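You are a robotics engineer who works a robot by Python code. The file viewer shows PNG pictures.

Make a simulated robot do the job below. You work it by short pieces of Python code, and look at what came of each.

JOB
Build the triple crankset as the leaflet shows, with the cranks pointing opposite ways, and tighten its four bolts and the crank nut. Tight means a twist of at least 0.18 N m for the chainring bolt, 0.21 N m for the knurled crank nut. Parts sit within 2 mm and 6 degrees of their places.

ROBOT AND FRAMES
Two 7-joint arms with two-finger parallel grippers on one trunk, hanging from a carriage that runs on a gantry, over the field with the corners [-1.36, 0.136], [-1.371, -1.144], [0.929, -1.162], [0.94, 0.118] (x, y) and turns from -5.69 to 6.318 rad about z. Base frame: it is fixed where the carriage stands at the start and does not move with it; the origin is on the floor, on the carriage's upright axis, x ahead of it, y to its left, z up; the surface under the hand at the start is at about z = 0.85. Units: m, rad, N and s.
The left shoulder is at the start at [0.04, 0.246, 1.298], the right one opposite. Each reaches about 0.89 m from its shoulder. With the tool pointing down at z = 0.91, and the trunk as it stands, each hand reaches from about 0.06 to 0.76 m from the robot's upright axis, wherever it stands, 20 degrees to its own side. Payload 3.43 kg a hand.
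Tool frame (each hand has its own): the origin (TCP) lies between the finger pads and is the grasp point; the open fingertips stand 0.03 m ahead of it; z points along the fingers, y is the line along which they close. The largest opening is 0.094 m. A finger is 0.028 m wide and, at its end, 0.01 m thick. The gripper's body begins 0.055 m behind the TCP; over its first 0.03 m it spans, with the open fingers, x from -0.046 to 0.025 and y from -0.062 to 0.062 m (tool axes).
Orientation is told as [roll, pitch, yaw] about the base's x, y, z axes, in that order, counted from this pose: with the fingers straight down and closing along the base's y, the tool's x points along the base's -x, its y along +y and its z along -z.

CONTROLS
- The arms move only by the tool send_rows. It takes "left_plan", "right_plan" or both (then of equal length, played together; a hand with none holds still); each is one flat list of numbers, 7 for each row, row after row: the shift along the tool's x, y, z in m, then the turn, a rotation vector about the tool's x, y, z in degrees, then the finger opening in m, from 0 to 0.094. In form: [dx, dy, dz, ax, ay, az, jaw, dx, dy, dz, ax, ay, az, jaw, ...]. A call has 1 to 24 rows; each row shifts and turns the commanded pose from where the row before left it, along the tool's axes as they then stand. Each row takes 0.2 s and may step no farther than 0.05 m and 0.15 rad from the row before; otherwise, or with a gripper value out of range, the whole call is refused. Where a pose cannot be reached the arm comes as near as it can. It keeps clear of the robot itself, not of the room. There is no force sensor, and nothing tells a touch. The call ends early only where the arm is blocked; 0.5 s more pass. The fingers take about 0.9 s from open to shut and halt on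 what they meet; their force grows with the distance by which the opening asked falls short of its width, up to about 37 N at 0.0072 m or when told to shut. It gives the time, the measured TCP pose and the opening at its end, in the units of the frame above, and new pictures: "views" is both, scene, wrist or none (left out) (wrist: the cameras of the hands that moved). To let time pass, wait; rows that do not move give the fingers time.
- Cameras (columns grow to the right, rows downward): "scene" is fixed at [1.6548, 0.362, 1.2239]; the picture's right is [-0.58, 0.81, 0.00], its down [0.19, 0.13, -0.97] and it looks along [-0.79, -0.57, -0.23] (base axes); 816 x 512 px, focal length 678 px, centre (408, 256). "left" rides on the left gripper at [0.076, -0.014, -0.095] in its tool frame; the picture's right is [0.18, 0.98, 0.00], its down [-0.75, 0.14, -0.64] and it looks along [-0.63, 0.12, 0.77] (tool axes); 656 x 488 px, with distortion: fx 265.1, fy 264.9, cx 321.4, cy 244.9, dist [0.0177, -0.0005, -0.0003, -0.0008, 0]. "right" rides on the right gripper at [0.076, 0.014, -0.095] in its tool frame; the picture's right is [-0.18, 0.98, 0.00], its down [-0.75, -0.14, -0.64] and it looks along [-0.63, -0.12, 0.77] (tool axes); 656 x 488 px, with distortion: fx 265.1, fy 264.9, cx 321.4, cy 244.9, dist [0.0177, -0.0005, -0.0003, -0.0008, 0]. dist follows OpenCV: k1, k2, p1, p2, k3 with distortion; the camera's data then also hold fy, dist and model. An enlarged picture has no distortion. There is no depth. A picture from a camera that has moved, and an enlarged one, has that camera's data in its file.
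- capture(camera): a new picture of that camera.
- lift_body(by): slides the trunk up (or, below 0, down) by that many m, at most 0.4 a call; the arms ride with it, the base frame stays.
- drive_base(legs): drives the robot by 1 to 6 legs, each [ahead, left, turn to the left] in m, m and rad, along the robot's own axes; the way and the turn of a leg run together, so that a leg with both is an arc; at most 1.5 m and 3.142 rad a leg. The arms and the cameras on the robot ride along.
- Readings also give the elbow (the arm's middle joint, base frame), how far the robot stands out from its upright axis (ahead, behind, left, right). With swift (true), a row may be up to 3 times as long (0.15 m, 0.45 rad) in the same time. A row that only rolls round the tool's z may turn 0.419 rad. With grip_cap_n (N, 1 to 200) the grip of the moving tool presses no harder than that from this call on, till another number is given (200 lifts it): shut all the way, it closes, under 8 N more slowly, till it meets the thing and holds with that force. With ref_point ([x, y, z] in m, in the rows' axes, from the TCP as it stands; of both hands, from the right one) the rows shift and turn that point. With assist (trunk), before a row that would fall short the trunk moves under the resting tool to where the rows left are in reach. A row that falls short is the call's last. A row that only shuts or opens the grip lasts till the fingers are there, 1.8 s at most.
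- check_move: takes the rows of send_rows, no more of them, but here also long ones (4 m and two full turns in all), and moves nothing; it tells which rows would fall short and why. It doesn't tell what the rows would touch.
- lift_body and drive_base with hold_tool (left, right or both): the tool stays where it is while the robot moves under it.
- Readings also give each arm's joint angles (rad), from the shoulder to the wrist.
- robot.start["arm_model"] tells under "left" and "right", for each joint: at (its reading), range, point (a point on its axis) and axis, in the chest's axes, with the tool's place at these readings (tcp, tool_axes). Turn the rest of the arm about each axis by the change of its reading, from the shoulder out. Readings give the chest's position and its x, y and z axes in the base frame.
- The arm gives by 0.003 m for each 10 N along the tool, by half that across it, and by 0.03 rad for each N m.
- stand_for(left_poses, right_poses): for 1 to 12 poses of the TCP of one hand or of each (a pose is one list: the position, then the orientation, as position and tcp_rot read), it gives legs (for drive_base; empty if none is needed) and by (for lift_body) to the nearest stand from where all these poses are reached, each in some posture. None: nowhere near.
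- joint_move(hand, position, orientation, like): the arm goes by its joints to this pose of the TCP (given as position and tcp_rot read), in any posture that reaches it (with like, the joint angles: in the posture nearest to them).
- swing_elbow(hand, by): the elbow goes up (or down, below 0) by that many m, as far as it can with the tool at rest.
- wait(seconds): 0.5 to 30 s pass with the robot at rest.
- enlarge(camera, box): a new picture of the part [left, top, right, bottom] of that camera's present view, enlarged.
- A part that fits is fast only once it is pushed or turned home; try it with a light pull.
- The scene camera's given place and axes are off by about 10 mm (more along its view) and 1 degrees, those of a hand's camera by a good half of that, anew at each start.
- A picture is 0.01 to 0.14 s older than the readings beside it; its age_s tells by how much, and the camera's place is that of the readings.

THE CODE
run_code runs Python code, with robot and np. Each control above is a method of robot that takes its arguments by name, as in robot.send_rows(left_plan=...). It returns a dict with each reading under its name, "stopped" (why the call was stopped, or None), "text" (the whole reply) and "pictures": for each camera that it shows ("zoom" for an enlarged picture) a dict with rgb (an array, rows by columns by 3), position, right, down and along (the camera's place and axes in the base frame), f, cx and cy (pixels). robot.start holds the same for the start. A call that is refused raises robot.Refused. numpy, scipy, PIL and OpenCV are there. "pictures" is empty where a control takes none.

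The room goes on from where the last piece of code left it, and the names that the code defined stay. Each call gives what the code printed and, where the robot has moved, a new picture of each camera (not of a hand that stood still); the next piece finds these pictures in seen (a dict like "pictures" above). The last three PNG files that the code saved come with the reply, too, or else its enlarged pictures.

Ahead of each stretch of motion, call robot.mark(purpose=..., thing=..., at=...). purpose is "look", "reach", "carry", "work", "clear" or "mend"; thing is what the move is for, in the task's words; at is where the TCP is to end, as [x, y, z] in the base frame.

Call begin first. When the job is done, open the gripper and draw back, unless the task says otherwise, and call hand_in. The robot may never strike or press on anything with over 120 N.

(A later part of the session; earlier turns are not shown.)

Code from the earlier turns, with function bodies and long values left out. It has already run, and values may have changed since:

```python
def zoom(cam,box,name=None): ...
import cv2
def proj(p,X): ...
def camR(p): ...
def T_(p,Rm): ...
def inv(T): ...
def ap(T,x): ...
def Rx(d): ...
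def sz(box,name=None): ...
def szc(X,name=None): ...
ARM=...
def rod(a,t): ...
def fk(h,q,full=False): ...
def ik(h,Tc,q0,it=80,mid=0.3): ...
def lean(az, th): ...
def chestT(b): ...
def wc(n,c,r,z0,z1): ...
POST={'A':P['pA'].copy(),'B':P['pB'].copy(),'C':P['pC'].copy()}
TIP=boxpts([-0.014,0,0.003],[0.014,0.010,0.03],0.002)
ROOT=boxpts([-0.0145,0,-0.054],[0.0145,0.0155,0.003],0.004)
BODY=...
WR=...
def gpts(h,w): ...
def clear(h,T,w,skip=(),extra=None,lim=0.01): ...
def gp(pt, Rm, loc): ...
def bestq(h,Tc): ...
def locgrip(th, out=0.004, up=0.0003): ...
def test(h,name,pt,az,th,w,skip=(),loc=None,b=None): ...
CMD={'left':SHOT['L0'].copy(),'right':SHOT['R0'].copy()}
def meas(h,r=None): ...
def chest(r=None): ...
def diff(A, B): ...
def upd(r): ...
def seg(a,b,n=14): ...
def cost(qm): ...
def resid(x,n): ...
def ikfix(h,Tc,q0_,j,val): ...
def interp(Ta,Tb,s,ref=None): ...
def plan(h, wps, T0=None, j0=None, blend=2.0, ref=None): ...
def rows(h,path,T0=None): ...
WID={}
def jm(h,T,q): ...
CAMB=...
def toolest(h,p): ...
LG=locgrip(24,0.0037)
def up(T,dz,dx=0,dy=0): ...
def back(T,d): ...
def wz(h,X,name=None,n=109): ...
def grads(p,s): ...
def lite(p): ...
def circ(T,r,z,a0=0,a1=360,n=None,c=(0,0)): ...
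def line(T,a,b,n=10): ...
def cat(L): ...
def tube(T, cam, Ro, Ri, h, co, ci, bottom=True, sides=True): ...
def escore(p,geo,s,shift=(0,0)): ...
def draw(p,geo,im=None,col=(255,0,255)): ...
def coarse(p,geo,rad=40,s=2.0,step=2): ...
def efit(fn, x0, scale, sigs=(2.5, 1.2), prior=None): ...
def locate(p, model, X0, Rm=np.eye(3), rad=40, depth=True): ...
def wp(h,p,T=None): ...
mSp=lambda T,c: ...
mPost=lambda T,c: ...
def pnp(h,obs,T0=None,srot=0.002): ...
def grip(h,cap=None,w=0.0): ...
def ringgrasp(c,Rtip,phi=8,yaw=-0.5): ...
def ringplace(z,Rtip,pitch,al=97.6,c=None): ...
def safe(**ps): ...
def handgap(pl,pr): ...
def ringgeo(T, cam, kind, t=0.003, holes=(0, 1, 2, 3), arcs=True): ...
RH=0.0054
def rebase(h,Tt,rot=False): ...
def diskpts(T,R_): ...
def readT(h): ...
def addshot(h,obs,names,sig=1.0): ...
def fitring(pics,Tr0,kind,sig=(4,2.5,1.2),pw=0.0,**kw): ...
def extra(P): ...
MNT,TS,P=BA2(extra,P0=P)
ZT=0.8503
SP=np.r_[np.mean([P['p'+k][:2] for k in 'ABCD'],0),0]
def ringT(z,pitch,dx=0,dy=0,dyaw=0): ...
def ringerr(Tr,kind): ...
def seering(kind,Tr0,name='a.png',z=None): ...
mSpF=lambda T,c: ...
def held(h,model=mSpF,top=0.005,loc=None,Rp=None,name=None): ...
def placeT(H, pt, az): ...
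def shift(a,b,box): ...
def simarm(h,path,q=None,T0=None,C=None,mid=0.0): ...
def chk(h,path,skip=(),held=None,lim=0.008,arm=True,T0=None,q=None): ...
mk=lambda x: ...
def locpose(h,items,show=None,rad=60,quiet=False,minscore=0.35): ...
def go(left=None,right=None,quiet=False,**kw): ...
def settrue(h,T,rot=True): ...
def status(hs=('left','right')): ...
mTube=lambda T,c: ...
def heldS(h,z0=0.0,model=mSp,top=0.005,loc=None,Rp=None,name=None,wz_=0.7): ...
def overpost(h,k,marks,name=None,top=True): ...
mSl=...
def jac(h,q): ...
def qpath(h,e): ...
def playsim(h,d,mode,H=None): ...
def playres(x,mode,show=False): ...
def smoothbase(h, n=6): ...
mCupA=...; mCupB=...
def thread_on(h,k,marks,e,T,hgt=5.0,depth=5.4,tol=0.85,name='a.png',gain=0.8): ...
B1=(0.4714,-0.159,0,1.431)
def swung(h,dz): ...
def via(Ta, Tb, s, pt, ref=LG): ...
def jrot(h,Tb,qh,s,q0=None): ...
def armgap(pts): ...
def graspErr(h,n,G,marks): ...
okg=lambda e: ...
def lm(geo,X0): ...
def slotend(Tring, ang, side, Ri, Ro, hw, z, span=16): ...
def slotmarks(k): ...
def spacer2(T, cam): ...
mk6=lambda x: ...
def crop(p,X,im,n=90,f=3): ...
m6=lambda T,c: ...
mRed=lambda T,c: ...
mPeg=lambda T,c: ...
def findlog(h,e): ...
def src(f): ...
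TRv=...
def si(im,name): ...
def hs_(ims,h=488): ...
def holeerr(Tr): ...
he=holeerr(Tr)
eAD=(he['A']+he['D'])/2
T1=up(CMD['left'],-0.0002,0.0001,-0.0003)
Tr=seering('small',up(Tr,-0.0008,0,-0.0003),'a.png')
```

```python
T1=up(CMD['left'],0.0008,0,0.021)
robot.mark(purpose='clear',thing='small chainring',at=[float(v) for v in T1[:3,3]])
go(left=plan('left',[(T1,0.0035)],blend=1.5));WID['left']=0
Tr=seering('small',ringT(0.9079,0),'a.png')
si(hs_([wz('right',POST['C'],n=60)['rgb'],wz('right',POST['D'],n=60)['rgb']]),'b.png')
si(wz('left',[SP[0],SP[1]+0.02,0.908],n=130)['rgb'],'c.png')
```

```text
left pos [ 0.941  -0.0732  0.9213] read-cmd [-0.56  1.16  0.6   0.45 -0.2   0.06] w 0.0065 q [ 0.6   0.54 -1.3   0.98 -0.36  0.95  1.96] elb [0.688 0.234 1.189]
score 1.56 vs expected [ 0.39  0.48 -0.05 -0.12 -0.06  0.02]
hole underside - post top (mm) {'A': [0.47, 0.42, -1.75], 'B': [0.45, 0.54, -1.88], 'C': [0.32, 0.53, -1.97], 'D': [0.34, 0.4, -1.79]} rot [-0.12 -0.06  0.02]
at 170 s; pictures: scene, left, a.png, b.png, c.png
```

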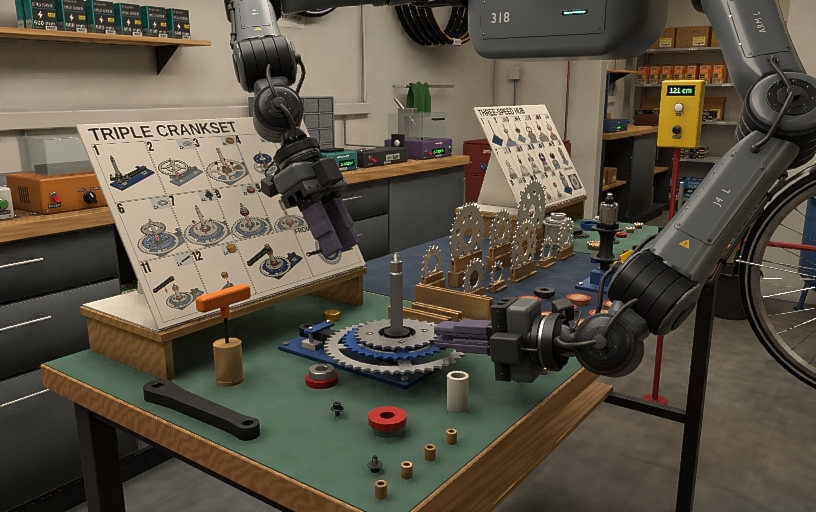

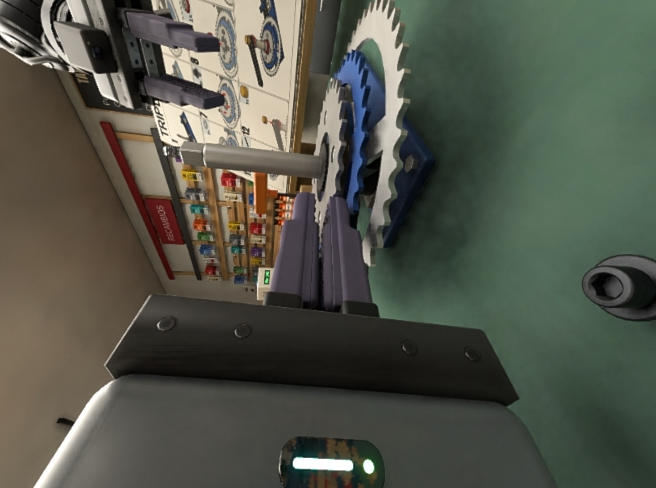

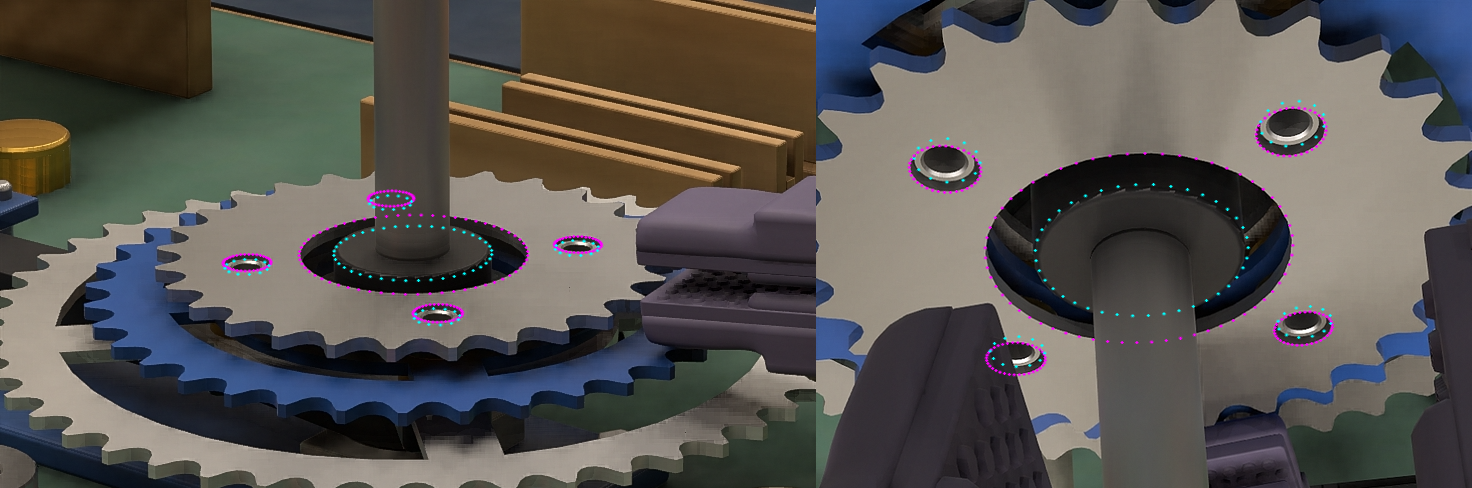

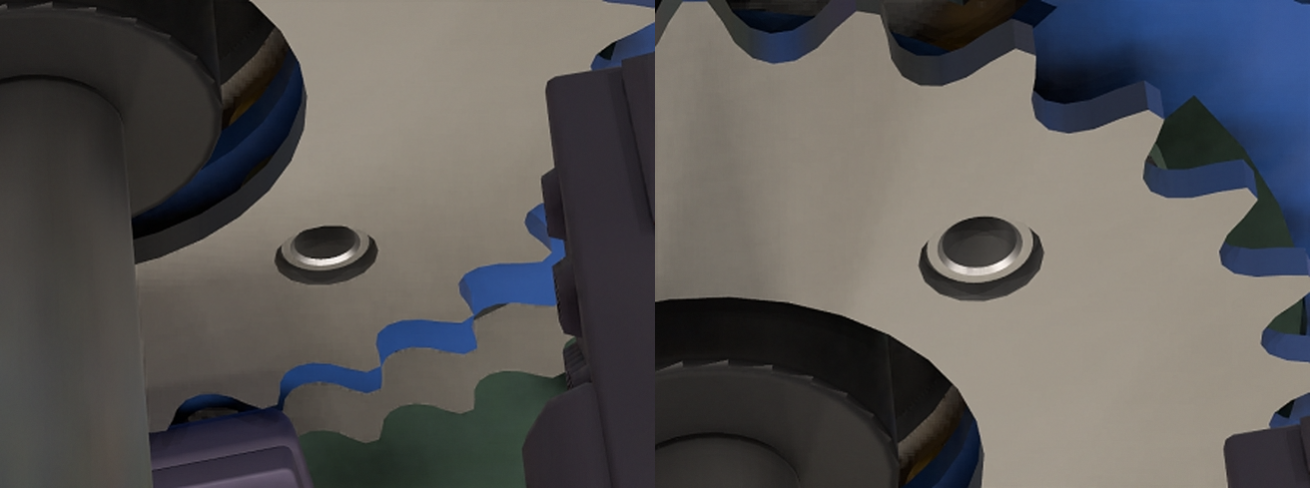

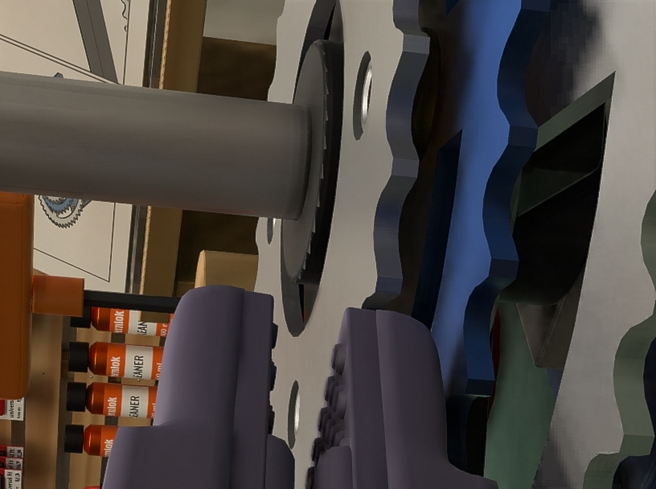

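```python
wc('smallon',SP[:2],0.058,0.0561,0.0591);TSM=Tr.copy()
BP={'b1':np.array([1.0989,-0.1488,ZT]),'b2':np.array([0.8854,-0.0153,ZT]),'b3':np.array([0.8491,-0.0335,ZT]),'b4':np.array([1.1673,-0.0372,ZT])}
si(hs_([szc(BP[k]+[0,0,0.008])['rgb'][156:356,258:558] for k in BP],400),'a.png')
si(hs_([zoom('left',[547,245,656,326])['rgb'],wz('right',BP['b1']+[0,0,0.008],n=55)['rgb'],wz('right',BP['b4']+[0,0,0.008],n=55)['rgb']]),'b.png')
for h in('left','right'):print(h,[np.round(j_['range'],2).tolist() for j_ in robot.start['arm_model'][h]['joints']] if 'joints' in robot.start['arm_model'][h] else robot.start['arm_model'][h])
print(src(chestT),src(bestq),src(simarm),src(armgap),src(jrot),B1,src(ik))
```

```text
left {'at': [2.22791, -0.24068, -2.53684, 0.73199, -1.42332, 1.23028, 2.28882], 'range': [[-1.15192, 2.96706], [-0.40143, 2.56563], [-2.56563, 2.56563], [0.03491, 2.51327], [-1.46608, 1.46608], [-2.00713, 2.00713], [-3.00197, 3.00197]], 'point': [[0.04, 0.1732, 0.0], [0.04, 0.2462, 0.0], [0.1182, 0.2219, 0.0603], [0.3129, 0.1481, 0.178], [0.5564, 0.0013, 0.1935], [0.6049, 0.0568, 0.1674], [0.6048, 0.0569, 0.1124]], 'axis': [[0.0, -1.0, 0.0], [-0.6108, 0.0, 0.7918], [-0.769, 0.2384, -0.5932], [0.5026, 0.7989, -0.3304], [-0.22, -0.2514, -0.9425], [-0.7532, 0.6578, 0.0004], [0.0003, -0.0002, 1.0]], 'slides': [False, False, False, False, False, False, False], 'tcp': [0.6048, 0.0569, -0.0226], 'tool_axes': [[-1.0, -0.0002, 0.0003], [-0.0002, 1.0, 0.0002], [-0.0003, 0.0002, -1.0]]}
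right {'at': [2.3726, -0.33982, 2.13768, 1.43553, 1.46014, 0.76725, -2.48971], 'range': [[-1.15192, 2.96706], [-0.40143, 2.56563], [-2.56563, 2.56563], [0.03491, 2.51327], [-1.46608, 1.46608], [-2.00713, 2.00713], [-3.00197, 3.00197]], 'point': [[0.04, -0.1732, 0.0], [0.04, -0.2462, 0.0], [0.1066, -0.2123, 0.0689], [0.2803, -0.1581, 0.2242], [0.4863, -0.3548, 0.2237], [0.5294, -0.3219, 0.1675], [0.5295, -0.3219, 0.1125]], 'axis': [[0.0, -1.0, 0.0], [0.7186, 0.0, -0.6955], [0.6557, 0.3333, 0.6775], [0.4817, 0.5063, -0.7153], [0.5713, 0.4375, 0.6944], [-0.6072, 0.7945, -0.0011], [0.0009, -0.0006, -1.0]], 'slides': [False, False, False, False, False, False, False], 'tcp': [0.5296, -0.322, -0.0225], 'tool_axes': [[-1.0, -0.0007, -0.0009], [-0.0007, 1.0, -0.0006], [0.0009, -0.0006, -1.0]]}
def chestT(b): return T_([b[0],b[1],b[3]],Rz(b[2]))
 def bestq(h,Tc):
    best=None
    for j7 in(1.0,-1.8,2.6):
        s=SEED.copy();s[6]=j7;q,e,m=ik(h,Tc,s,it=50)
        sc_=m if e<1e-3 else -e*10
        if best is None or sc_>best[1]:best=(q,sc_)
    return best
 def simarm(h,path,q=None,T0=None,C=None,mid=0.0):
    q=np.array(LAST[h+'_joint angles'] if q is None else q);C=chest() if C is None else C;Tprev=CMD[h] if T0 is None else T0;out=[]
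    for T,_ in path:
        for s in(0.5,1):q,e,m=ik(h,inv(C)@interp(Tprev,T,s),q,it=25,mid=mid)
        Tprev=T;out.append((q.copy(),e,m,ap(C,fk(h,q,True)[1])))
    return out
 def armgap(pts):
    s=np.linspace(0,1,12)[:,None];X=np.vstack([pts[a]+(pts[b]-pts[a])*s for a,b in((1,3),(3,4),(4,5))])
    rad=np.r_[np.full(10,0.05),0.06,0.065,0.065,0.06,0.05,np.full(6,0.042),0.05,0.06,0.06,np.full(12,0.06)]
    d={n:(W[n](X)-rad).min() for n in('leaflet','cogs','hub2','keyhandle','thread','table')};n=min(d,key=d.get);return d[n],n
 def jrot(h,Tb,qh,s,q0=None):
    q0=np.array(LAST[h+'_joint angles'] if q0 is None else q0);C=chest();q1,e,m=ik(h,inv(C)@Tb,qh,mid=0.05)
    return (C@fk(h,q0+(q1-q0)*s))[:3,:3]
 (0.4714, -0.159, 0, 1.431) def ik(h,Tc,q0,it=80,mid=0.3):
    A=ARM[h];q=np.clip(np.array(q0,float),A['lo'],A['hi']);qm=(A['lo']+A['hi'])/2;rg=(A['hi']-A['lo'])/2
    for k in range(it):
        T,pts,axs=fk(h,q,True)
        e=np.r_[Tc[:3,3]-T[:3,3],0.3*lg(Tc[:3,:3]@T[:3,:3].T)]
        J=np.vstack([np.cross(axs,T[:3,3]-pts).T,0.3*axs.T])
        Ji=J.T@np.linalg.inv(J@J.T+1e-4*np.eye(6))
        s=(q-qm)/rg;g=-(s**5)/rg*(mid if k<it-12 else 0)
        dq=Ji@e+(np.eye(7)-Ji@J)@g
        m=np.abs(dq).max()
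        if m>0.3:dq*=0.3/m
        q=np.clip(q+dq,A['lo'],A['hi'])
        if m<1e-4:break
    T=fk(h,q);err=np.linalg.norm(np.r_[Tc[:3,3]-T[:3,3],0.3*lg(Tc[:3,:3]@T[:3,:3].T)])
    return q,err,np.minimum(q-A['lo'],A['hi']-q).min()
at 170 s; pictures: a.png, b.png
```

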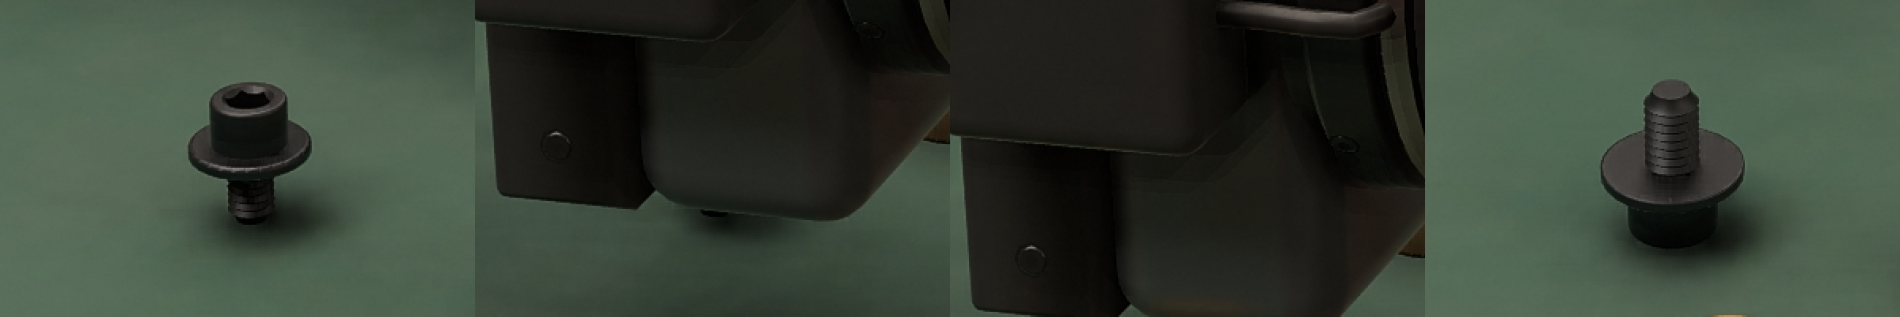

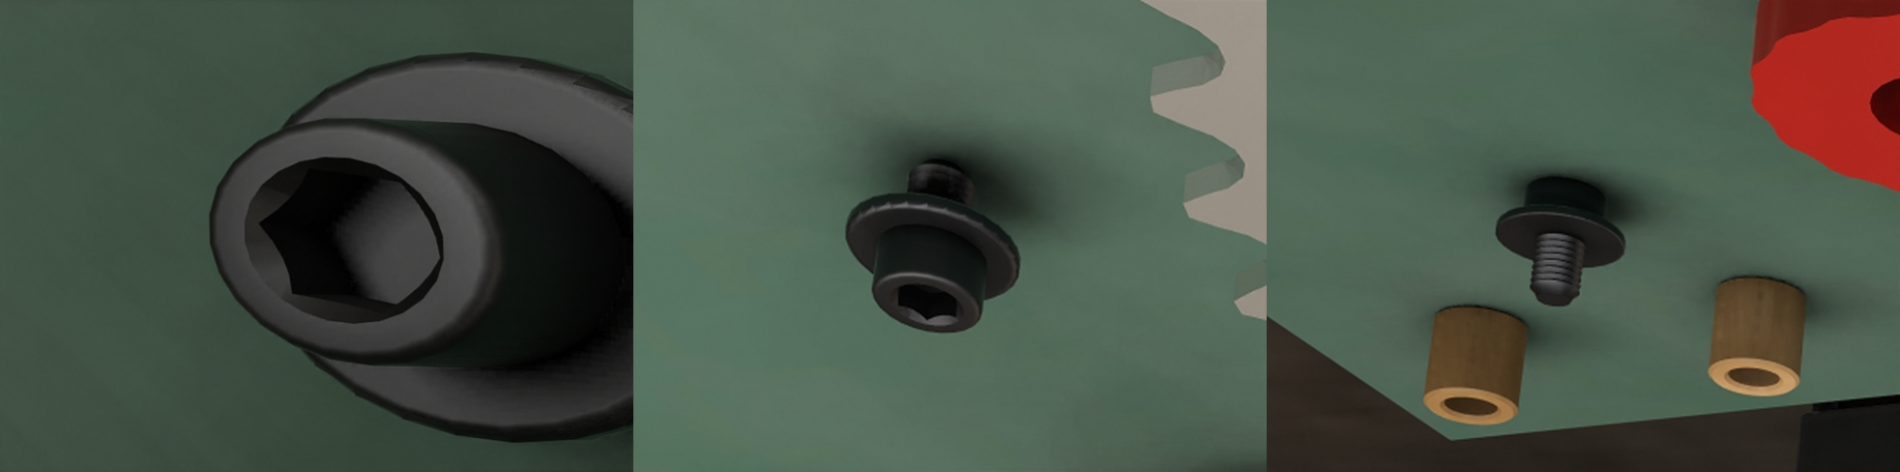

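```python
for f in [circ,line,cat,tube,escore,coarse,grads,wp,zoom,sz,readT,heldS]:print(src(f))
print(TIP.min(0),TIP.max(0),ROOT.min(0),ROOT.max(0),BODY.min(0),BODY.max(0),CAMB['left'].min(0),CAMB['left'].max(0),WR.min(0),WR.max(0))
```

```text
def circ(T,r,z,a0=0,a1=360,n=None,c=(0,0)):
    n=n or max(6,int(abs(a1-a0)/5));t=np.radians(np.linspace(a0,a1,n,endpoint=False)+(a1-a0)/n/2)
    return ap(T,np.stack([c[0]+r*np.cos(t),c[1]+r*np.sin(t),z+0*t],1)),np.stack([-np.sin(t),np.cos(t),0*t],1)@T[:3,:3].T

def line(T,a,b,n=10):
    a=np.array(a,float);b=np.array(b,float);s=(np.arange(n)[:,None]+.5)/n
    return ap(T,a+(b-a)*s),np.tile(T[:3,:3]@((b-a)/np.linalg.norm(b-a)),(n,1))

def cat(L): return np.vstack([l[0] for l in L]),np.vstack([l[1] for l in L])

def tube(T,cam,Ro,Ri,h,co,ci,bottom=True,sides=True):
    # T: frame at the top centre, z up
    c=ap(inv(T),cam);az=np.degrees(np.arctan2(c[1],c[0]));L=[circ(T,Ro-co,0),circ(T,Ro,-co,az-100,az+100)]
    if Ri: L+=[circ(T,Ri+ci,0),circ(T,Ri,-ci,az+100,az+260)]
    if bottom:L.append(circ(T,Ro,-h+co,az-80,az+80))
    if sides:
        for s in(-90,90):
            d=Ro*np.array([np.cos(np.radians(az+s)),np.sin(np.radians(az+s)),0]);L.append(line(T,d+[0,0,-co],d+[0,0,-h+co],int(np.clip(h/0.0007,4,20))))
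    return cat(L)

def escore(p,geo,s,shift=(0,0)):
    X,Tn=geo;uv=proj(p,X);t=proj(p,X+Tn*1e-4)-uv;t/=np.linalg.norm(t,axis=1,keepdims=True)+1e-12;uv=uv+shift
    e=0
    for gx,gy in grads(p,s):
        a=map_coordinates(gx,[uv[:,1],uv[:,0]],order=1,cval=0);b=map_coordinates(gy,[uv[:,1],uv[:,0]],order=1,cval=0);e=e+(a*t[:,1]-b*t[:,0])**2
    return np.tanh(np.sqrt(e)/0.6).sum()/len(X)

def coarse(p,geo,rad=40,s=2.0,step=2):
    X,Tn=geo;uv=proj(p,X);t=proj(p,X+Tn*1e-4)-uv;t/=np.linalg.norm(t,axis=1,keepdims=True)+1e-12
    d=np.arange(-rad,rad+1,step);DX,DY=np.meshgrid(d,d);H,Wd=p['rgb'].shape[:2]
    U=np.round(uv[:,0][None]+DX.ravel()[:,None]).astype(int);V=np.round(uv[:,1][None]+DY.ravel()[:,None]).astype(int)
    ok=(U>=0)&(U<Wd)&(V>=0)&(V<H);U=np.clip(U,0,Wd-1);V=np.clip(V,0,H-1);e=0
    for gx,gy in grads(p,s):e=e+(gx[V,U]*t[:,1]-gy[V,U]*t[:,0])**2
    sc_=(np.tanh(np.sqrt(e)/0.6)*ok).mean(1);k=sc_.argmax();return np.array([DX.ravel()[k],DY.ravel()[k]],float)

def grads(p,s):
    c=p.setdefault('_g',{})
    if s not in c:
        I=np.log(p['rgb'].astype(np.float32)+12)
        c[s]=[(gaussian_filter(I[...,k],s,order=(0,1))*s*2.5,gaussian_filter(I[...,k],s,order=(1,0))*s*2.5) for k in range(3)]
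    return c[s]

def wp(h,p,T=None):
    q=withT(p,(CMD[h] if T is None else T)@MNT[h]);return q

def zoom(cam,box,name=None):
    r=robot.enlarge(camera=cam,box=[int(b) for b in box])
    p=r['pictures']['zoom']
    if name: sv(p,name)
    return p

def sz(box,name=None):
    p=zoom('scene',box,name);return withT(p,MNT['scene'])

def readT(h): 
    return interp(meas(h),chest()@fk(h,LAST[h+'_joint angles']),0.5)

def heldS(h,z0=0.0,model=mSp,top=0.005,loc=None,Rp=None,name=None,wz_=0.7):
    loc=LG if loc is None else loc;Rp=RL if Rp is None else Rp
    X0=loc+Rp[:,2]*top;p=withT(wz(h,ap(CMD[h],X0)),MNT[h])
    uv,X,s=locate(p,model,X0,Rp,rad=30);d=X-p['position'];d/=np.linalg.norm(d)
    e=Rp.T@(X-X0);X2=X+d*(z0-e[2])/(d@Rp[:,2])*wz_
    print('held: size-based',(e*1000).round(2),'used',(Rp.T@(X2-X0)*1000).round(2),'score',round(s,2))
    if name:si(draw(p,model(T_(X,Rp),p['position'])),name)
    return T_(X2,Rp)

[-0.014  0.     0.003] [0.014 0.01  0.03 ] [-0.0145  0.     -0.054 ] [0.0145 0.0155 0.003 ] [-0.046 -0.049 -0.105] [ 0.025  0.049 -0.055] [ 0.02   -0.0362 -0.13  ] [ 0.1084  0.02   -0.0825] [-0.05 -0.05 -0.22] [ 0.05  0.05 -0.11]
at 170 s; pictures: none, as the robot has not moved
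```

```python
BD=dict(Rh=0.00475,Rf=0.00775,zt=0.006,zb=0.0072,L=0.0165,Rs=0.0029,Rc=0.0032,Rt=0.002)
def boltgeo(T,cam,D=None,parts='hfs',mask=None):
    D=D or BD;c=ap(inv(T),cam);az=np.degrees(np.arctan2(c[1],c[0]));I=np.eye(4);Ls=[];abv=c[2]>0
    def sil(r,z0,z1,n):
        for s_ in(-90,90):
            d=r*np.array([np.cos(np.radians(az+s_)),np.sin(np.radians(az+s_)),0]);Ls.append(line(I,d+[0,0,z0],d+[0,0,z1],n))
    f=0.0003
    if 'h' in parts:
        if abv:Ls+=[circ(I,D['Rh']-f*0.5,-f*0.3,az+80,az+280,n=26),circ(I,D['Rc'],0,n=30)]
        else:Ls+=[circ(I,D['Rh']-f*0.5,-f*0.3,az-90,az+90,n=26)]
        sil(D['Rh'],-f,-D['zt'],8)
    if 'f' in parts:
        zf,zn=(-D['zt'],-D['zb']) if abv else (-D['zb'],-D['zt'])
        Ls+=[circ(I,D['Rf'],zf,az+90,az+270,n=36),circ(I,D['Rf'],zn,az-90,az+90,n=36)]
    if 's' in parts:
        sil(D['Rs'],-D['zb'],-D['L']+0.001,10)
        if not abv:Ls+=[circ(I,D['Rt'],-D['L'],az+90,az+270,n=12)]
    X,Tn=cat(Ls);d=c-X;d/=np.linalg.norm(d,axis=1,keepdims=True);vis=np.ones(len(X),bool)
    for t in np.arange(0.0006,0.02,0.0004):
        Y=X+d*t;r=np.hypot(Y[:,0],Y[:,1]);z=-Y[:,2]
        rr=np.where(z<0,0,np.where(z<D['zt'],D['Rh'],np.where(z<D['zb'],D['Rf'],np.where(z<D['L']-0.0008,D['Rs'],0))))
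        vis&=~(r<rr-0.0003)
    X=ap(T,X[vis]);Tn=Tn[vis]@T[:3,:3].T
    if mask is not None:k=mask(X,cam);X=X[k];Tn=Tn[k]
    return X,Tn
def fixgeo(g,T0):
    X=ap(inv(T0),g[0]);Tn=g[1]@T0[:3,:3]
    return lambda T,c=None:(ap(T,X),Tn@T[:3,:3].T)
RDN=Rx(180)
bp={}
for k,Rm_,z_ in(('b1',np.eye(3),0.0165),('b4',RDN,0.0)):
    X0=BP[k]+[0,0,z_];pics=[szc(BP[k]+[0,0,0.008]),wp('right',wz('right',BP[k]+[0,0,0.008]),TRv)];rs=[]
    for p in pics:
        m_=fixgeo(boltgeo(T_(X0,Rm_),p['position']),T_(X0,Rm_));uv,X,sc_=locate(p,m_,X0,Rm_,rad=30,depth=False);rs.append((p,X));print(k,((X-X0)*1000).round(2),round(sc_,2))
    bp[k]=(rs,Rm_)
keys=list(BD)
def fn(x):
    D=dict(zip(keys,x[:8]));o=[];i=8
    for k,(rs,Rm_) in bp.items():
        for p,X in rs:
            o.append((p,boltgeo(T_(X+camR(p)[:,:2]@x[i:i+2],Rm_),p['position'],D)));i+=2
    return o
x_,sc_=efit(fn,np.r_[[BD[k] for k in keys],np.zeros(8)],[1.5e-4]*16,sigs=(1.5,))
print(dict(zip(keys,(x_[:8]*1000).round(2))),sc_,(x_[8:]*1000).round(2))
ims=[]
for p,g in fn(x_):
    u,v=proj(p,g[0]).mean(0).astype(int);im=draw(p,g);ims.append(cv2.resize(im[max(0,v-80):v+80,max(0,u-80):u+80],(480,480),interpolation=cv2.INTER_CUBIC))
si(hs_(ims,480),'a.png')
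```

```text
b1 [-0.27  0.31  0.16] 0.86
b1 [-0.67 -0.04 -0.15] 0.82
b4 [-0.24  0.26  0.19] 0.78
b4 [-0.39  0.02  0.03] 0.9
{'Rh': np.float64(4.83), 'Rf': np.float64(7.79), 'zt': np.float64(6.19), 'zb': np.float64(7.34), 'L': np.float64(16.27), 'Rs': np.float64(2.88), 'Rc': np.float64(2.56), 'Rt': np.float64(2.08)} 3.539936585684923 [ 0.03  0.01 -0.01 -0.04 -0.01  0.07  0.02 -0.06]
at 170 s; pictures: a.png
```

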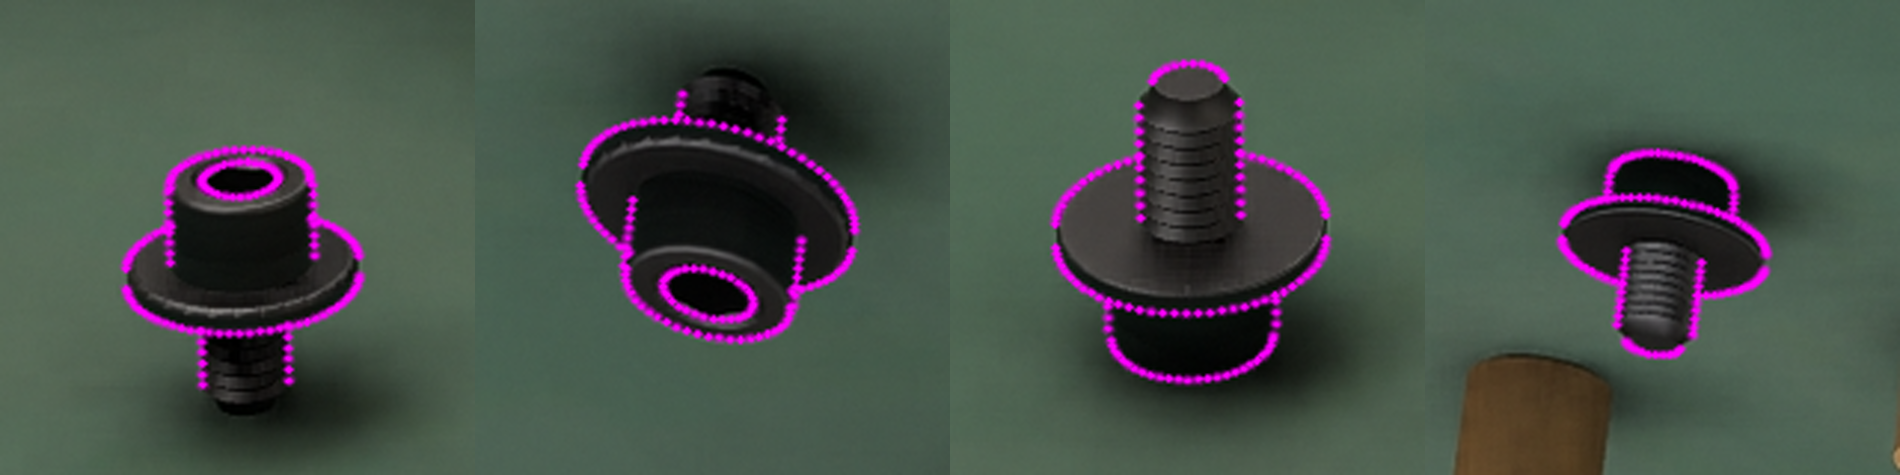

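```python
BD.update(Rh=0.00483,Rf=0.00779,zt=0.00615,zb=0.00735,L=0.0163,Rs=0.00288,Rc=0.0031,Rt=0.002)
def tri2(os_):
    A_=np.zeros((3,3));b_=np.zeros(3)
    for o,d in os_:M=np.eye(3)-np.outer(d,d);A_+=M;b_+=M@o
    return np.linalg.solve(A_,b_)
def findbolt(pics,X0,Rm_=np.eye(3),rad=30,mask=None,name=None):
    rs=[];ims=[]
    for p in pics:
        m_=fixgeo(boltgeo(T_(X0,Rm_),p['position'],mask=mask),T_(X0,Rm_));uv,X,sc_=locate(p,m_,X0,Rm_,rad=rad,depth=False);d=X-p['position'];rs.append((p['position'],d/np.linalg.norm(d)));print('  seen off',((X-X0)*1000).round(2),round(sc_,2),end=';')
        ims.append(draw(p,m_(T_(X,Rm_))))
    if name:si(hs_(ims),name)
    return rs
for k,Rm_,z_ in(('b1',np.eye(3),0.0163),('b4',RDN,0.0)):
    X0=BP[k]+[0,0,z_];rs=findbolt([p for p,_ in bp[k][0]],X0,Rm_);X=tri2(rs);print(k,X.round(4),'dz',round((X-X0)[2]*1000,2));BP[k]=np.r_[X[:2],ZT]
LB=locgrip(24,0.0037,0.0009)   # flange-top centre in the tool frame
print(LB)
hB=BD['L']-BD['zt']
for az in(90,110,133):test('left','b3',BP['b3']+[0,0,hB],az,24,0.02,loc=LB)
for az in(45,70,90):test('left','b2',BP['b2']+[0,0,hB],az,24,0.02,loc=LB)
for az in(-20,-45,-70,-90):test('right','b1',BP['b1']+[0,0,hB],az,24,0.02,loc=LB)
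for az in(45,90,120,150,180):test('left','b4',BP['b4']+[0,0,BD['zb']],az,24,0.02,loc=LB)
for h,k,az in(('left','C',133),('left','B',47),('right','A',-47),('right','D',-133)):test(h,'post'+k,POST[k]+[0,0,0.004],az,24,0.02,loc=LB)
```

```text
seen off [-0.33  0.31  0.35] 0.88;  seen off [-0.63  0.04  0.07] 0.82;b1 [ 1.0982 -0.1488  0.8667] dz 0.12
  seen off [-0.23  0.26  0.15] 0.83;  seen off [-0.4   0.   -0.03] 0.9;b4 [ 1.1669 -0.0371  0.8503] dz -0.03
[0.011  0.     0.0323]
left b3 90 24 m0.75 [ 1.   0.8 -1.7  1.7 -0.7 -0.2  0.7] 7.3:fing:nuba4 8.9:fing:pega4
left b3 110 24 m0.73 [ 0.8  0.8 -1.6  1.8 -0.7 -0.4  1. ] 5.2:fing:nuba4 6.9:fing:pega4
left b3 133 24 m0.66 [ 0.7  0.8 -1.5  1.9 -0.6 -0.6  1.3] 2.3:fing:nuba4 3.8:fing:pega4
left b2 45 24 m0.51 [ 1.2  0.5 -1.9  1.3 -1.   0.2  0. ] 
left b2 70 24 m0.63 [ 1.1  0.7 -1.8  1.5 -0.8  0.1  0.4] 6.4:fing:b3
left b2 90 24 m0.73 [ 1.   0.7 -1.7  1.6 -0.7 -0.1  0.7] 8.4:fing:b3
right b1 -20 24 m-1.97 [ 1.1 -0.3 -2.6  0.  -0.   1.4  0.6] 
right b1 -45 24 m-1.41 [ 1.1 -0.3 -2.6  0.  -0.   1.3  0.9] 
right b1 -70 24 m-0.96 [ 1.1 -0.3 -2.6  0.  -0.   1.1  1.3] 
right b1 -90 24 m-0.56 [ 1.2 -0.2 -2.6  0.4 -0.1  0.8  1.5] 
left b4 45 24 m-1.50 [ 1.1 -0.1 -2.6  0.  -0.   1.3  0.8] 8.4:fing:tube2
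left b4 90 24 m-0.68 [ 1.2  0.  -2.6  0.3 -0.   0.9  1.4] 
left b4 120 24 m-0.44 [ 1.2  0.  -2.6  0.3 -0.   0.7  1.9] 
left b4 150 24 m0.26 [ 1.2 -0.  -2.3  0.3 -0.4  0.4  1.9] 
left b4 180 24 m0.37 [ 0.9 -0.  -0.7  0.4 -0.4 -0.7  1. ] 7.3:fing:tube2
left postC 133 24 m0.67 [ 1.   0.5 -1.6  1.7 -0.8 -0.6  1.6] 3.7:fing:smallon 9.9:fing:spindle
left postB 47 24 m0.47 [ 1.3  0.1 -2.   0.9 -1.   0.5  0.2] 3.7:fing:smallon 9.6:fing:spindle
right postA -47 24 m0.48 [ 1.3  0.1 -2.   0.9 -1.   0.5  0.1] 3.7:fing:smallon 9.9:fing:spindle
right postD -133 24 m0.68 [ 1.   0.5 -1.6  1.7 -0.8 -0.6  1.6] 3.7:fing:smallon 9.6:fing:spindle
at 170 s; pictures: none, as the robot has not moved
```

```python
PO={'left':{'b3':gp(BP['b3']+[0,0,hB],lean(100,24),LB),'b2':gp(BP['b2']+[0,0,hB],lean(55,24),LB),'b4':gp(BP['b4']+[0,0,0.008],lean(110,24),LB),'C':gp(POST['C']+[0,0,0.004],lean(130,24),LB),'B':gp(POST['B']+[0,0,0.004],lean(50,24),LB),
 'sleeve':gp([0.998,-0.041,0.88],lean(90,40),[0,0,0.02]),'cupBtop':gp([SP[0],SP[1],1.04],lean(90,40),[0,0,0.02]),'cupB':gp([1.093,-0.077,0.865],lean(90,35),[0,0,0.02]),'nut':gp([0.84,-0.39,0.86],lean(90,24),LG)},
 'right':{'b1':gp(BP['b1']+[0,0,hB],lean(-60,24),LB),'A':gp(POST['A']+[0,0,0.004],lean(-50,24),LB),'D':gp(POST['D']+[0,0,0.004],lean(-130,24),LB),
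 'key':T_([1.107,-0.334,0.985],lean(180,0)),'keyup':T_([1.107,-0.334,1.06],lean(180,0)),'kA':T_([*POST['A'][:2],1.05],lean(180,0)),'kC':T_([*POST['C'][:2],1.05],lean(180,0)),'cupA':gp([1.038,-0.2295,0.865],lean(-90,35),[0,0,0.02]),'crank':T_([1.192,-0.28,0.885],lean(-90,0))}}
def stand(b,verb=False):
    C_=chestT(b);out={}
    for h in PO:
        for n,T in PO[h].items():
            best=None
            for j7 in(1.0,-1.5):
                q0=np.array([1.2,0.4,-1.9,1.5,-0.9,0.0,j7]);q,e_,m=ik(h,inv(C_)@T,q0,it=40,mid=0.15)
                g=armgap(ap(C_,fk(h,q,True)[1]));sc_=m if e_<1e-3 else -e_*10
                if best is None or sc_>best[0]:best=(sc_,g,q)
            out[h[0]+n]=best
            if verb:print(h,n,'m%.2f'%best[0],'gap %.3f %s'%best[1],best[2].round(2))
    return out
import time;t0=time.time()
for b in [(0.62,-0.159,0,1.431),(0.62,-0.10,0,1.431),(0.66,-0.10,0,1.431),(0.66,-0.06,0,1.45),(0.70,-0.10,0,1.45),(0.58,-0.10,0,1.431)]:
    o=stand(b);print(b,' '.join('%s:%.2f'%(k,v[0]) for k,v in o.items()),'| gap',min((round(v[1][0],3),v[1][1],k) for k,v in o.items()))
print(time.time()-t0)
```

```text
(0.62, -0.159, 0, 1.431) lb3:0.43 lb2:0.64 lb4:0.76 lC:0.48 lB:0.54 lsleeve:0.82 lcupBtop:0.41 lcupB:0.83 lnut:0.31 rb1:0.51 rA:0.54 rD:0.45 rkey:0.24 rkeyup:0.21 rkA:0.04 rkC:0.23 rcupA:0.82 rcrank:0.44 | gap (np.float64(-0.011), 'leaflet', 'rcupA')
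(0.62, -0.1, 0, 1.431) lb3:0.48 lb2:0.65 lb4:0.75 lC:0.59 lB:0.53 lsleeve:0.83 lcupBtop:0.49 lcupB:0.84 lnut:0.13 rb1:0.58 rA:0.54 rD:0.38 rkey:0.26 rkeyup:0.21 rkA:-0.06 rkC:0.17 rcupA:0.81 rcrank:0.46 | gap (np.float64(0.007), 'keyhandle', 'rcupA')
(0.66, -0.1, 0, 1.431) lb3:0.41 lb2:0.59 lb4:0.77 lC:0.52 lB:0.54 lsleeve:0.78 lcupBtop:0.39 lcupB:0.83 lnut:0.15 rb1:0.60 rA:0.55 rD:0.30 rkey:0.26 rkeyup:0.21 rkA:0.04 rkC:0.29 rcupA:0.80 rcrank:0.46 | gap (np.float64(-0.001), 'leaflet', 'rcupA')
(0.66, -0.06, 0, 1.45) lb3:0.52 lb2:0.65 lb4:0.74 lC:0.65 lB:0.54 lsleeve:0.81 lcupBtop:0.50 lcupB:0.80 lnut:0.01 rb1:0.62 rA:0.57 rD:0.33 rkey:0.29 rkeyup:0.22 rkA:-0.12 rkC:0.19 rcupA:0.79 rcrank:0.50 | gap (np.float64(0.007), 'keyhandle', 'rcupA')
(0.7, -0.1, 0, 1.45) lb3:0.43 lb2:0.57 lb4:0.82 lC:0.50 lB:0.56 lsleeve:0.75 lcupBtop:0.34 lcupB:0.81 lnut:0.16 rb1:0.64 rA:0.58 rD:0.29 rkey:0.28 rkeyup:0.21 rkA:0.12 rkC:0.26 rcupA:0.79 rcrank:0.49 | gap (np.float64(-0.023), 'leaflet', 'rcupA')
(0.58, -0.1, 0, 1.431) lb3:0.55 lb2:0.63 lb4:0.66 lC:0.61 lB:0.52 lsleeve:0.84 lcupBtop:0.58 lcupB:0.75 lnut:0.10 rb1:0.52 rA:0.53 rD:0.47 rkey:0.26 rkeyup:0.21 rkA:-0.04 rkC:0.07 rcupA:0.82 rcrank:0.17 | gap (np.float64(0.007), 'keyhandle', 'rcupA')
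2.117920160293579
at 170 s; pictures: none, as the robot has not moved
```

```python
def selfmotion(h,Tc,q0,n=60,st=0.06):
    q0,e_,m=ik(h,Tc,q0,it=60,mid=0.1);out=[]
    if e_>1e-3:return out
    A_=ARM[h]
    for sg in(1,-1):
        q=q0.copy();prev=None
        for _ in range(n):
            nv=np.linalg.svd(jac(h,q))[2][-1]
            if prev is None:nv=nv*sg
            elif nv@prev<0:nv=-nv
            prev=nv;q2,e_,m=ik(h,Tc,q+st*nv,it=6,mid=0)
            if e_>1e-3 or np.abs(q2-q).max()<st*0.1:break
            q=q2;out.append((np.minimum(q-A_['lo'],A_['hi']-q)[:6].min(),q.copy()))
    return out
for b in [(0.47,-0.159,0,1.465),(0.55,-0.159,0,1.465),(0.62,-0.159,0,1.465),(0.70,-0.159,0,1.465),(0.62,-0.08,0,1.465),(0.70,-0.08,0,1.465),(0.76,-0.12,0,1.465)]:
    C_=chestT(b);ln=[]
    for k in 'AC':
        for z_ in(1.03,1.06):
            T=T_([*POST[k][:2],z_],lean(180,0));o=selfmotion('right',inv(C_)@T,[1.2,0.4,-1.9,1.5,-0.9,0.0,1.0])
            if o:m,q=max(o,key=lambda t:t[0]);ln.append('%s%.2f m%.2f %s elb%s'%(k,z_,m,q[:6].round(1),ap(C_,fk('right',q,True)[1][3]).round(2)))
            else:ln.append('none')
    print(b);print('   '+'\n   '.join(ln))
```

```text
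(0.47, -0.159, 0, 1.465)
   A1.03 m0.43 [ 1.5  0.1 -2.1  1.3 -1.   0.1] elb[ 0.85 -0.41  1.44]
   A1.06 m0.42 [ 1.6  0.1 -2.1  1.4 -1.   0.2] elb[ 0.85 -0.41  1.47]
   C1.03 m0.40 [ 1.5  0.  -2.1  1.4 -1.1  0. ] elb[ 0.85 -0.38  1.43]
   C1.06 m0.35 [ 1.6  0.  -2.   1.4 -1.1  0.1] elb[ 0.85 -0.39  1.45]
(0.55, -0.159, 0, 1.465)
   A1.03 m0.38 [ 1.5  0.2 -2.   1.6 -1.1 -0.1] elb[ 0.93 -0.44  1.43]
   A1.06 m0.27 [ 1.5  0.2 -1.9  1.7 -1.2 -0.1] elb[ 0.93 -0.45  1.43]
   none
   none
(0.62, -0.159, 0, 1.465)
   none
   none
   none
   none
(0.7, -0.159, 0, 1.465)
   none
   none
   none
   none
(0.62, -0.08, 0, 1.465)
   A1.03 m0.26 [ 1.4  0.5 -1.9  1.9 -1.2 -0.3] elb[ 0.97 -0.46  1.4 ]
   none
   none
   none
(0.7, -0.08, 0, 1.465)
   none
   none
   none
   none
(0.76, -0.12, 0, 1.465)
   none
   none
   none
   none
at 170 s; pictures: none, as the robot has not moved
```

```python
def branch(h,Tc):
    o=[]
    for s0 in([1.5,0.1,-2.1,1.3,-1.0,0.1],[1.4,0.5,-1.9,1.9,-1.2,-0.3]):
        for j7 in(-2.5,-1,0.5,2):
            o=selfmotion(h,Tc,s0+[j7],n=45,st=0.08)
            if o:return o
    return o
for b in [(0.55,-0.159,0,1.465),(0.60,-0.159,0,1.465),(0.66,-0.159,0,1.465),(0.60,-0.10,0,1.465),(0.60,-0.22,0,1.465)]:
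    C_=chestT(b);ln=[]
    for k in 'AC':
        for z_ in(1.03,1.06):
            T=T_([*POST[k][:2],z_],lean(-90,0));o=branch('right',inv(C_)@T)
            if o:m,q=max(o,key=lambda t:t[0]);ln.append('%s%.2f m%.2f %s elb%s'%(k,z_,m,q.round(1),ap(C_,fk('right',q,True)[1][3]).round(2)))
            else:ln.append('none')
    print(b);print('   '+'\n   '.join(ln))
```

```text
(0.55, -0.159, 0, 1.465)
   A1.03 m0.44 [ 1.6  0.2 -2.1  1.6 -1.  -0.   1.5] elb[ 0.93 -0.43  1.45]
   A1.06 m0.43 [ 1.7  0.2 -2.1  1.7 -1.   0.   1.5] elb[ 0.93 -0.43  1.48]
   C1.03 m0.41 [ 1.6  0.  -2.1  1.7 -1.  -0.1  1.7] elb[ 0.93 -0.38  1.45]
   C1.06 m0.42 [ 1.6  0.  -2.1  1.7 -1.  -0.   1.7] elb[ 0.93 -0.39  1.47]
(0.6, -0.159, 0, 1.465)
   A1.03 m0.42 [ 1.6  0.2 -2.1  1.8 -1.  -0.1  1.6] elb[ 0.98 -0.43  1.45]
   A1.06 m0.43 [ 1.6  0.2 -2.1  1.8 -1.  -0.1  1.6] elb[ 0.98 -0.44  1.47]
   C1.03 m0.41 [ 1.5  0.  -2.1  1.8 -1.1 -0.1  1.8] elb[ 0.98 -0.38  1.44]
   C1.06 m0.40 [ 1.6 -0.  -2.1  1.9 -1.  -0.1  1.8] elb[ 0.98 -0.38  1.47]
(0.66, -0.159, 0, 1.465)
   A1.03 m0.43 [ 1.6  0.2 -2.1  2.  -1.  -0.2  1.7] elb[ 1.04 -0.43  1.44]
   A1.06 m0.42 [ 1.7  0.1 -2.1  2.  -1.  -0.2  1.8] elb[ 1.04 -0.43  1.48]
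   C1.03 m0.37 [ 1.5 -0.  -2.1  2.  -1.1 -0.2  1.9] elb[ 1.04 -0.37  1.43]
   C1.06 m0.36 [ 1.6 -0.  -2.1  2.  -1.1 -0.2  2. ] elb[ 1.04 -0.36  1.46]
(0.6, -0.1, 0, 1.465)
   A1.03 m0.42 [ 1.5  0.4 -2.1  1.9 -1.  -0.2  1.5] elb[ 0.97 -0.44  1.44]
   A1.06 m0.42 [ 1.6  0.4 -2.1  1.9 -1.  -0.1  1.5] elb[ 0.97 -0.44  1.47]
   C1.03 m0.43 [ 1.6  0.2 -2.1  1.9 -1.  -0.2  1.7] elb[ 0.98 -0.38  1.44]
   C1.06 m0.42 [ 1.7  0.2 -2.1  2.  -1.  -0.2  1.8] elb[ 0.98 -0.38  1.48]
(0.6, -0.22, 0, 1.465)
   A1.03 m0.40 [ 1.5  0.  -2.1  1.6 -1.1 -0.1  1.6] elb[ 0.98 -0.44  1.44]
   A1.06 m0.41 [ 1.6  0.  -2.1  1.7 -1.1 -0.   1.7] elb[ 0.98 -0.44  1.47]
   C1.03 m0.28 [ 1.4 -0.1 -2.   1.6 -1.2 -0.1  1.7] elb[ 0.97 -0.4   1.41]
   C1.06 m0.28 [ 1.5 -0.1 -2.   1.7 -1.2 -0.1  1.8] elb[ 0.97 -0.4   1.44]
at 170 s; pictures: none, as the robot has not moved
```

```python
rebase('left',readT('left'))
for k in BP:wc(k,BP[k][:2],0.0078,0,0.0165)
G3=gp(BP['b3']+[0,0,hB],lean(100,24),LB);Tpre=up(G3,0.022)
T1=up(CMD['left'],0.025,-0.003,0.008)
Tm=up(interp(T1,Tpre,0.55),0.03)
pth=plan('left',[(T1,0.02),(Tm,0.04,0.016),(Tpre,0.03,0.02)])
print(chk('left',pth,lim=0.02),safe(left=pth));print(np.array([T[:3,3] for T,j in pth]).round(3))
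```

```text
left 17 rows; near: [(5.9, 0, 'fing', 'blueon'), (8.8, 0, 'fing', 'smallon'), (11.0, 0, 'fing', 'bigon'), (16.8, 16, 'fing', 'b3')] | arm gap 0.061 table, ik err 0.0000, margin 0.65 [ 1.11  0.77 -1.91  1.8  -0.59 -0.25  0.98]
(5.9, np.float64(0.060689615036603084), np.float64(1.2806176041563962e-07)) True
[[ 0.941 -0.072  0.926]
 [ 0.939 -0.068  0.937]
 [ 0.934 -0.064  0.946]
 [ 0.928 -0.062  0.949]
 [ 0.921 -0.059  0.951]
 [ 0.915 -0.056  0.953]
 [ 0.908 -0.054  0.955]
 [ 0.902 -0.051  0.956]
 [ 0.895 -0.049  0.958]
 [ 0.888 -0.046  0.957]
 [ 0.882 -0.043  0.952]
 [ 0.875 -0.041  0.945]
 [ 0.868 -0.038  0.938]
 [ 0.862 -0.036  0.931]
 [ 0.855 -0.033  0.924]
 [ 0.85  -0.031  0.918]
 [ 0.849 -0.03   0.916]]
at 170 s; pictures: scene
```

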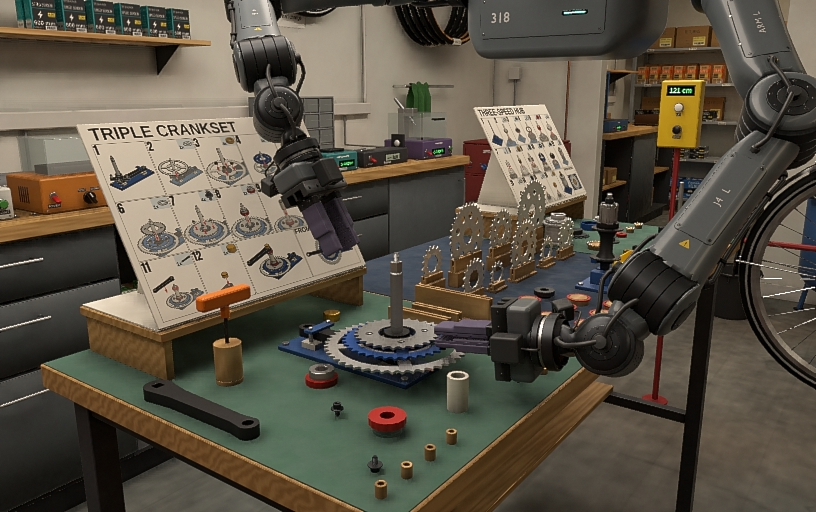

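```python
Tpre=up(G3,0.015)
pth=plan('left',[(T1,0.02),(Tm,0.04,0.016),(Tpre,0.03,0.02)])
robot.mark(purpose='reach',thing='chainring bolt',at=[float(v) for v in G3[:3,3]])
go(left=pth,grip_cap_n=16)
def fmask(T,w):
    Ti=inv(T)
    def f(X,cam):
        X=ap(Ti,X);c=ap(Ti,cam);d=c-X;d/=np.linalg.norm(d,axis=1,keepdims=True);ok=np.ones(len(X),bool)
        for t in np.arange(0.0,0.06,0.0007):
            Y=X+d*t;ay=np.abs(Y[:,1])-w/2
            ok&=~((np.abs(Y[:,0])<0.0146)&(Y[:,2]<0.0306)&(ay>-0.0008)&(ay<np.where(Y[:,2]>0.003,0.0107,0.016)))
        return ok
    return f
mHole=lambda T,c:circ(T,RH,0,n=40)
def holemarks():return [('hole'+k,holeerr(TSM)[k]+POST[k]+[0,0,0.003],mHole) for k in 'ABCD']
TLt,obs=locpose('left',[('p'+k,POST[k],mPost) for k in 'BCD']+[('stop',P['stop'],lambda T,c:circ(T,0.003,0))][:0]+[('sleeve',P['sleeve'],mSl),('cupB',P['cupB'],mCupB),('cupA',P['cupA'],mCupA)],'a.png',rad=50)
for k in('b3','b2'):
    X0=BP[k]+[0,0,BD['L']];rs=findbolt([szc(X0),wp('left',wz('left',X0),TLt)],X0,mask=fmask(TLt,0.02),name=k+'.png');X=tri2(rs);print(k,X.round(4),((X-X0)*1000).round(2))
```

```text
left pos [ 0.8505 -0.0328  0.9083] read-cmd [ 2.11 -2.04 -0.49  0.35 -0.21 -0.11] w 0.0214 q [ 1.13  0.74 -1.96  1.78 -0.55 -0.24  0.99] elb [0.746 0.297 1.314]
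  pB [-2.2 -1.5  1.5] 0.65;  pC [-5.  -3.2  3.3] 0.45;  pD [-13.1   0.2  -7.8] 0.6;  sleeve [-0.8  0.1 -0.7] 0.69;  cupB [-1.   0.1 -0.7] 0.92;  cupA [ 0.4  2.1 -3.7] 0.42;drop [3.23 4.78 7.54 0.77 3.08 4.09]
drop [0.76 2.16 1.63 2.09 2.86]
drop [1.05 1.04 0.38 0.42]
res [0.57 0.48 0.3 ] true-cmd [10.27 -6.97 -4.94  0.9  -0.76 -0.12] true-read [ 8.16 -4.93 -4.45]
  seen off [ 0.   -0.04  0.1 ] 0.8;  seen off [-2.26 -1.7   1.86] 0.22;b3 [ 0.847  -0.0353  0.8667] [-2.05 -1.82  0.13]
  seen off [ 0.2  -0.39  0.26] 0.78;  seen off [2.33 0.28 0.82] 0.3;b2 [ 0.8875 -0.0147  0.8678] [2.13 0.56 1.15]
at 175 s; pictures: scene, left, a.png, b3.png, b2.png
```

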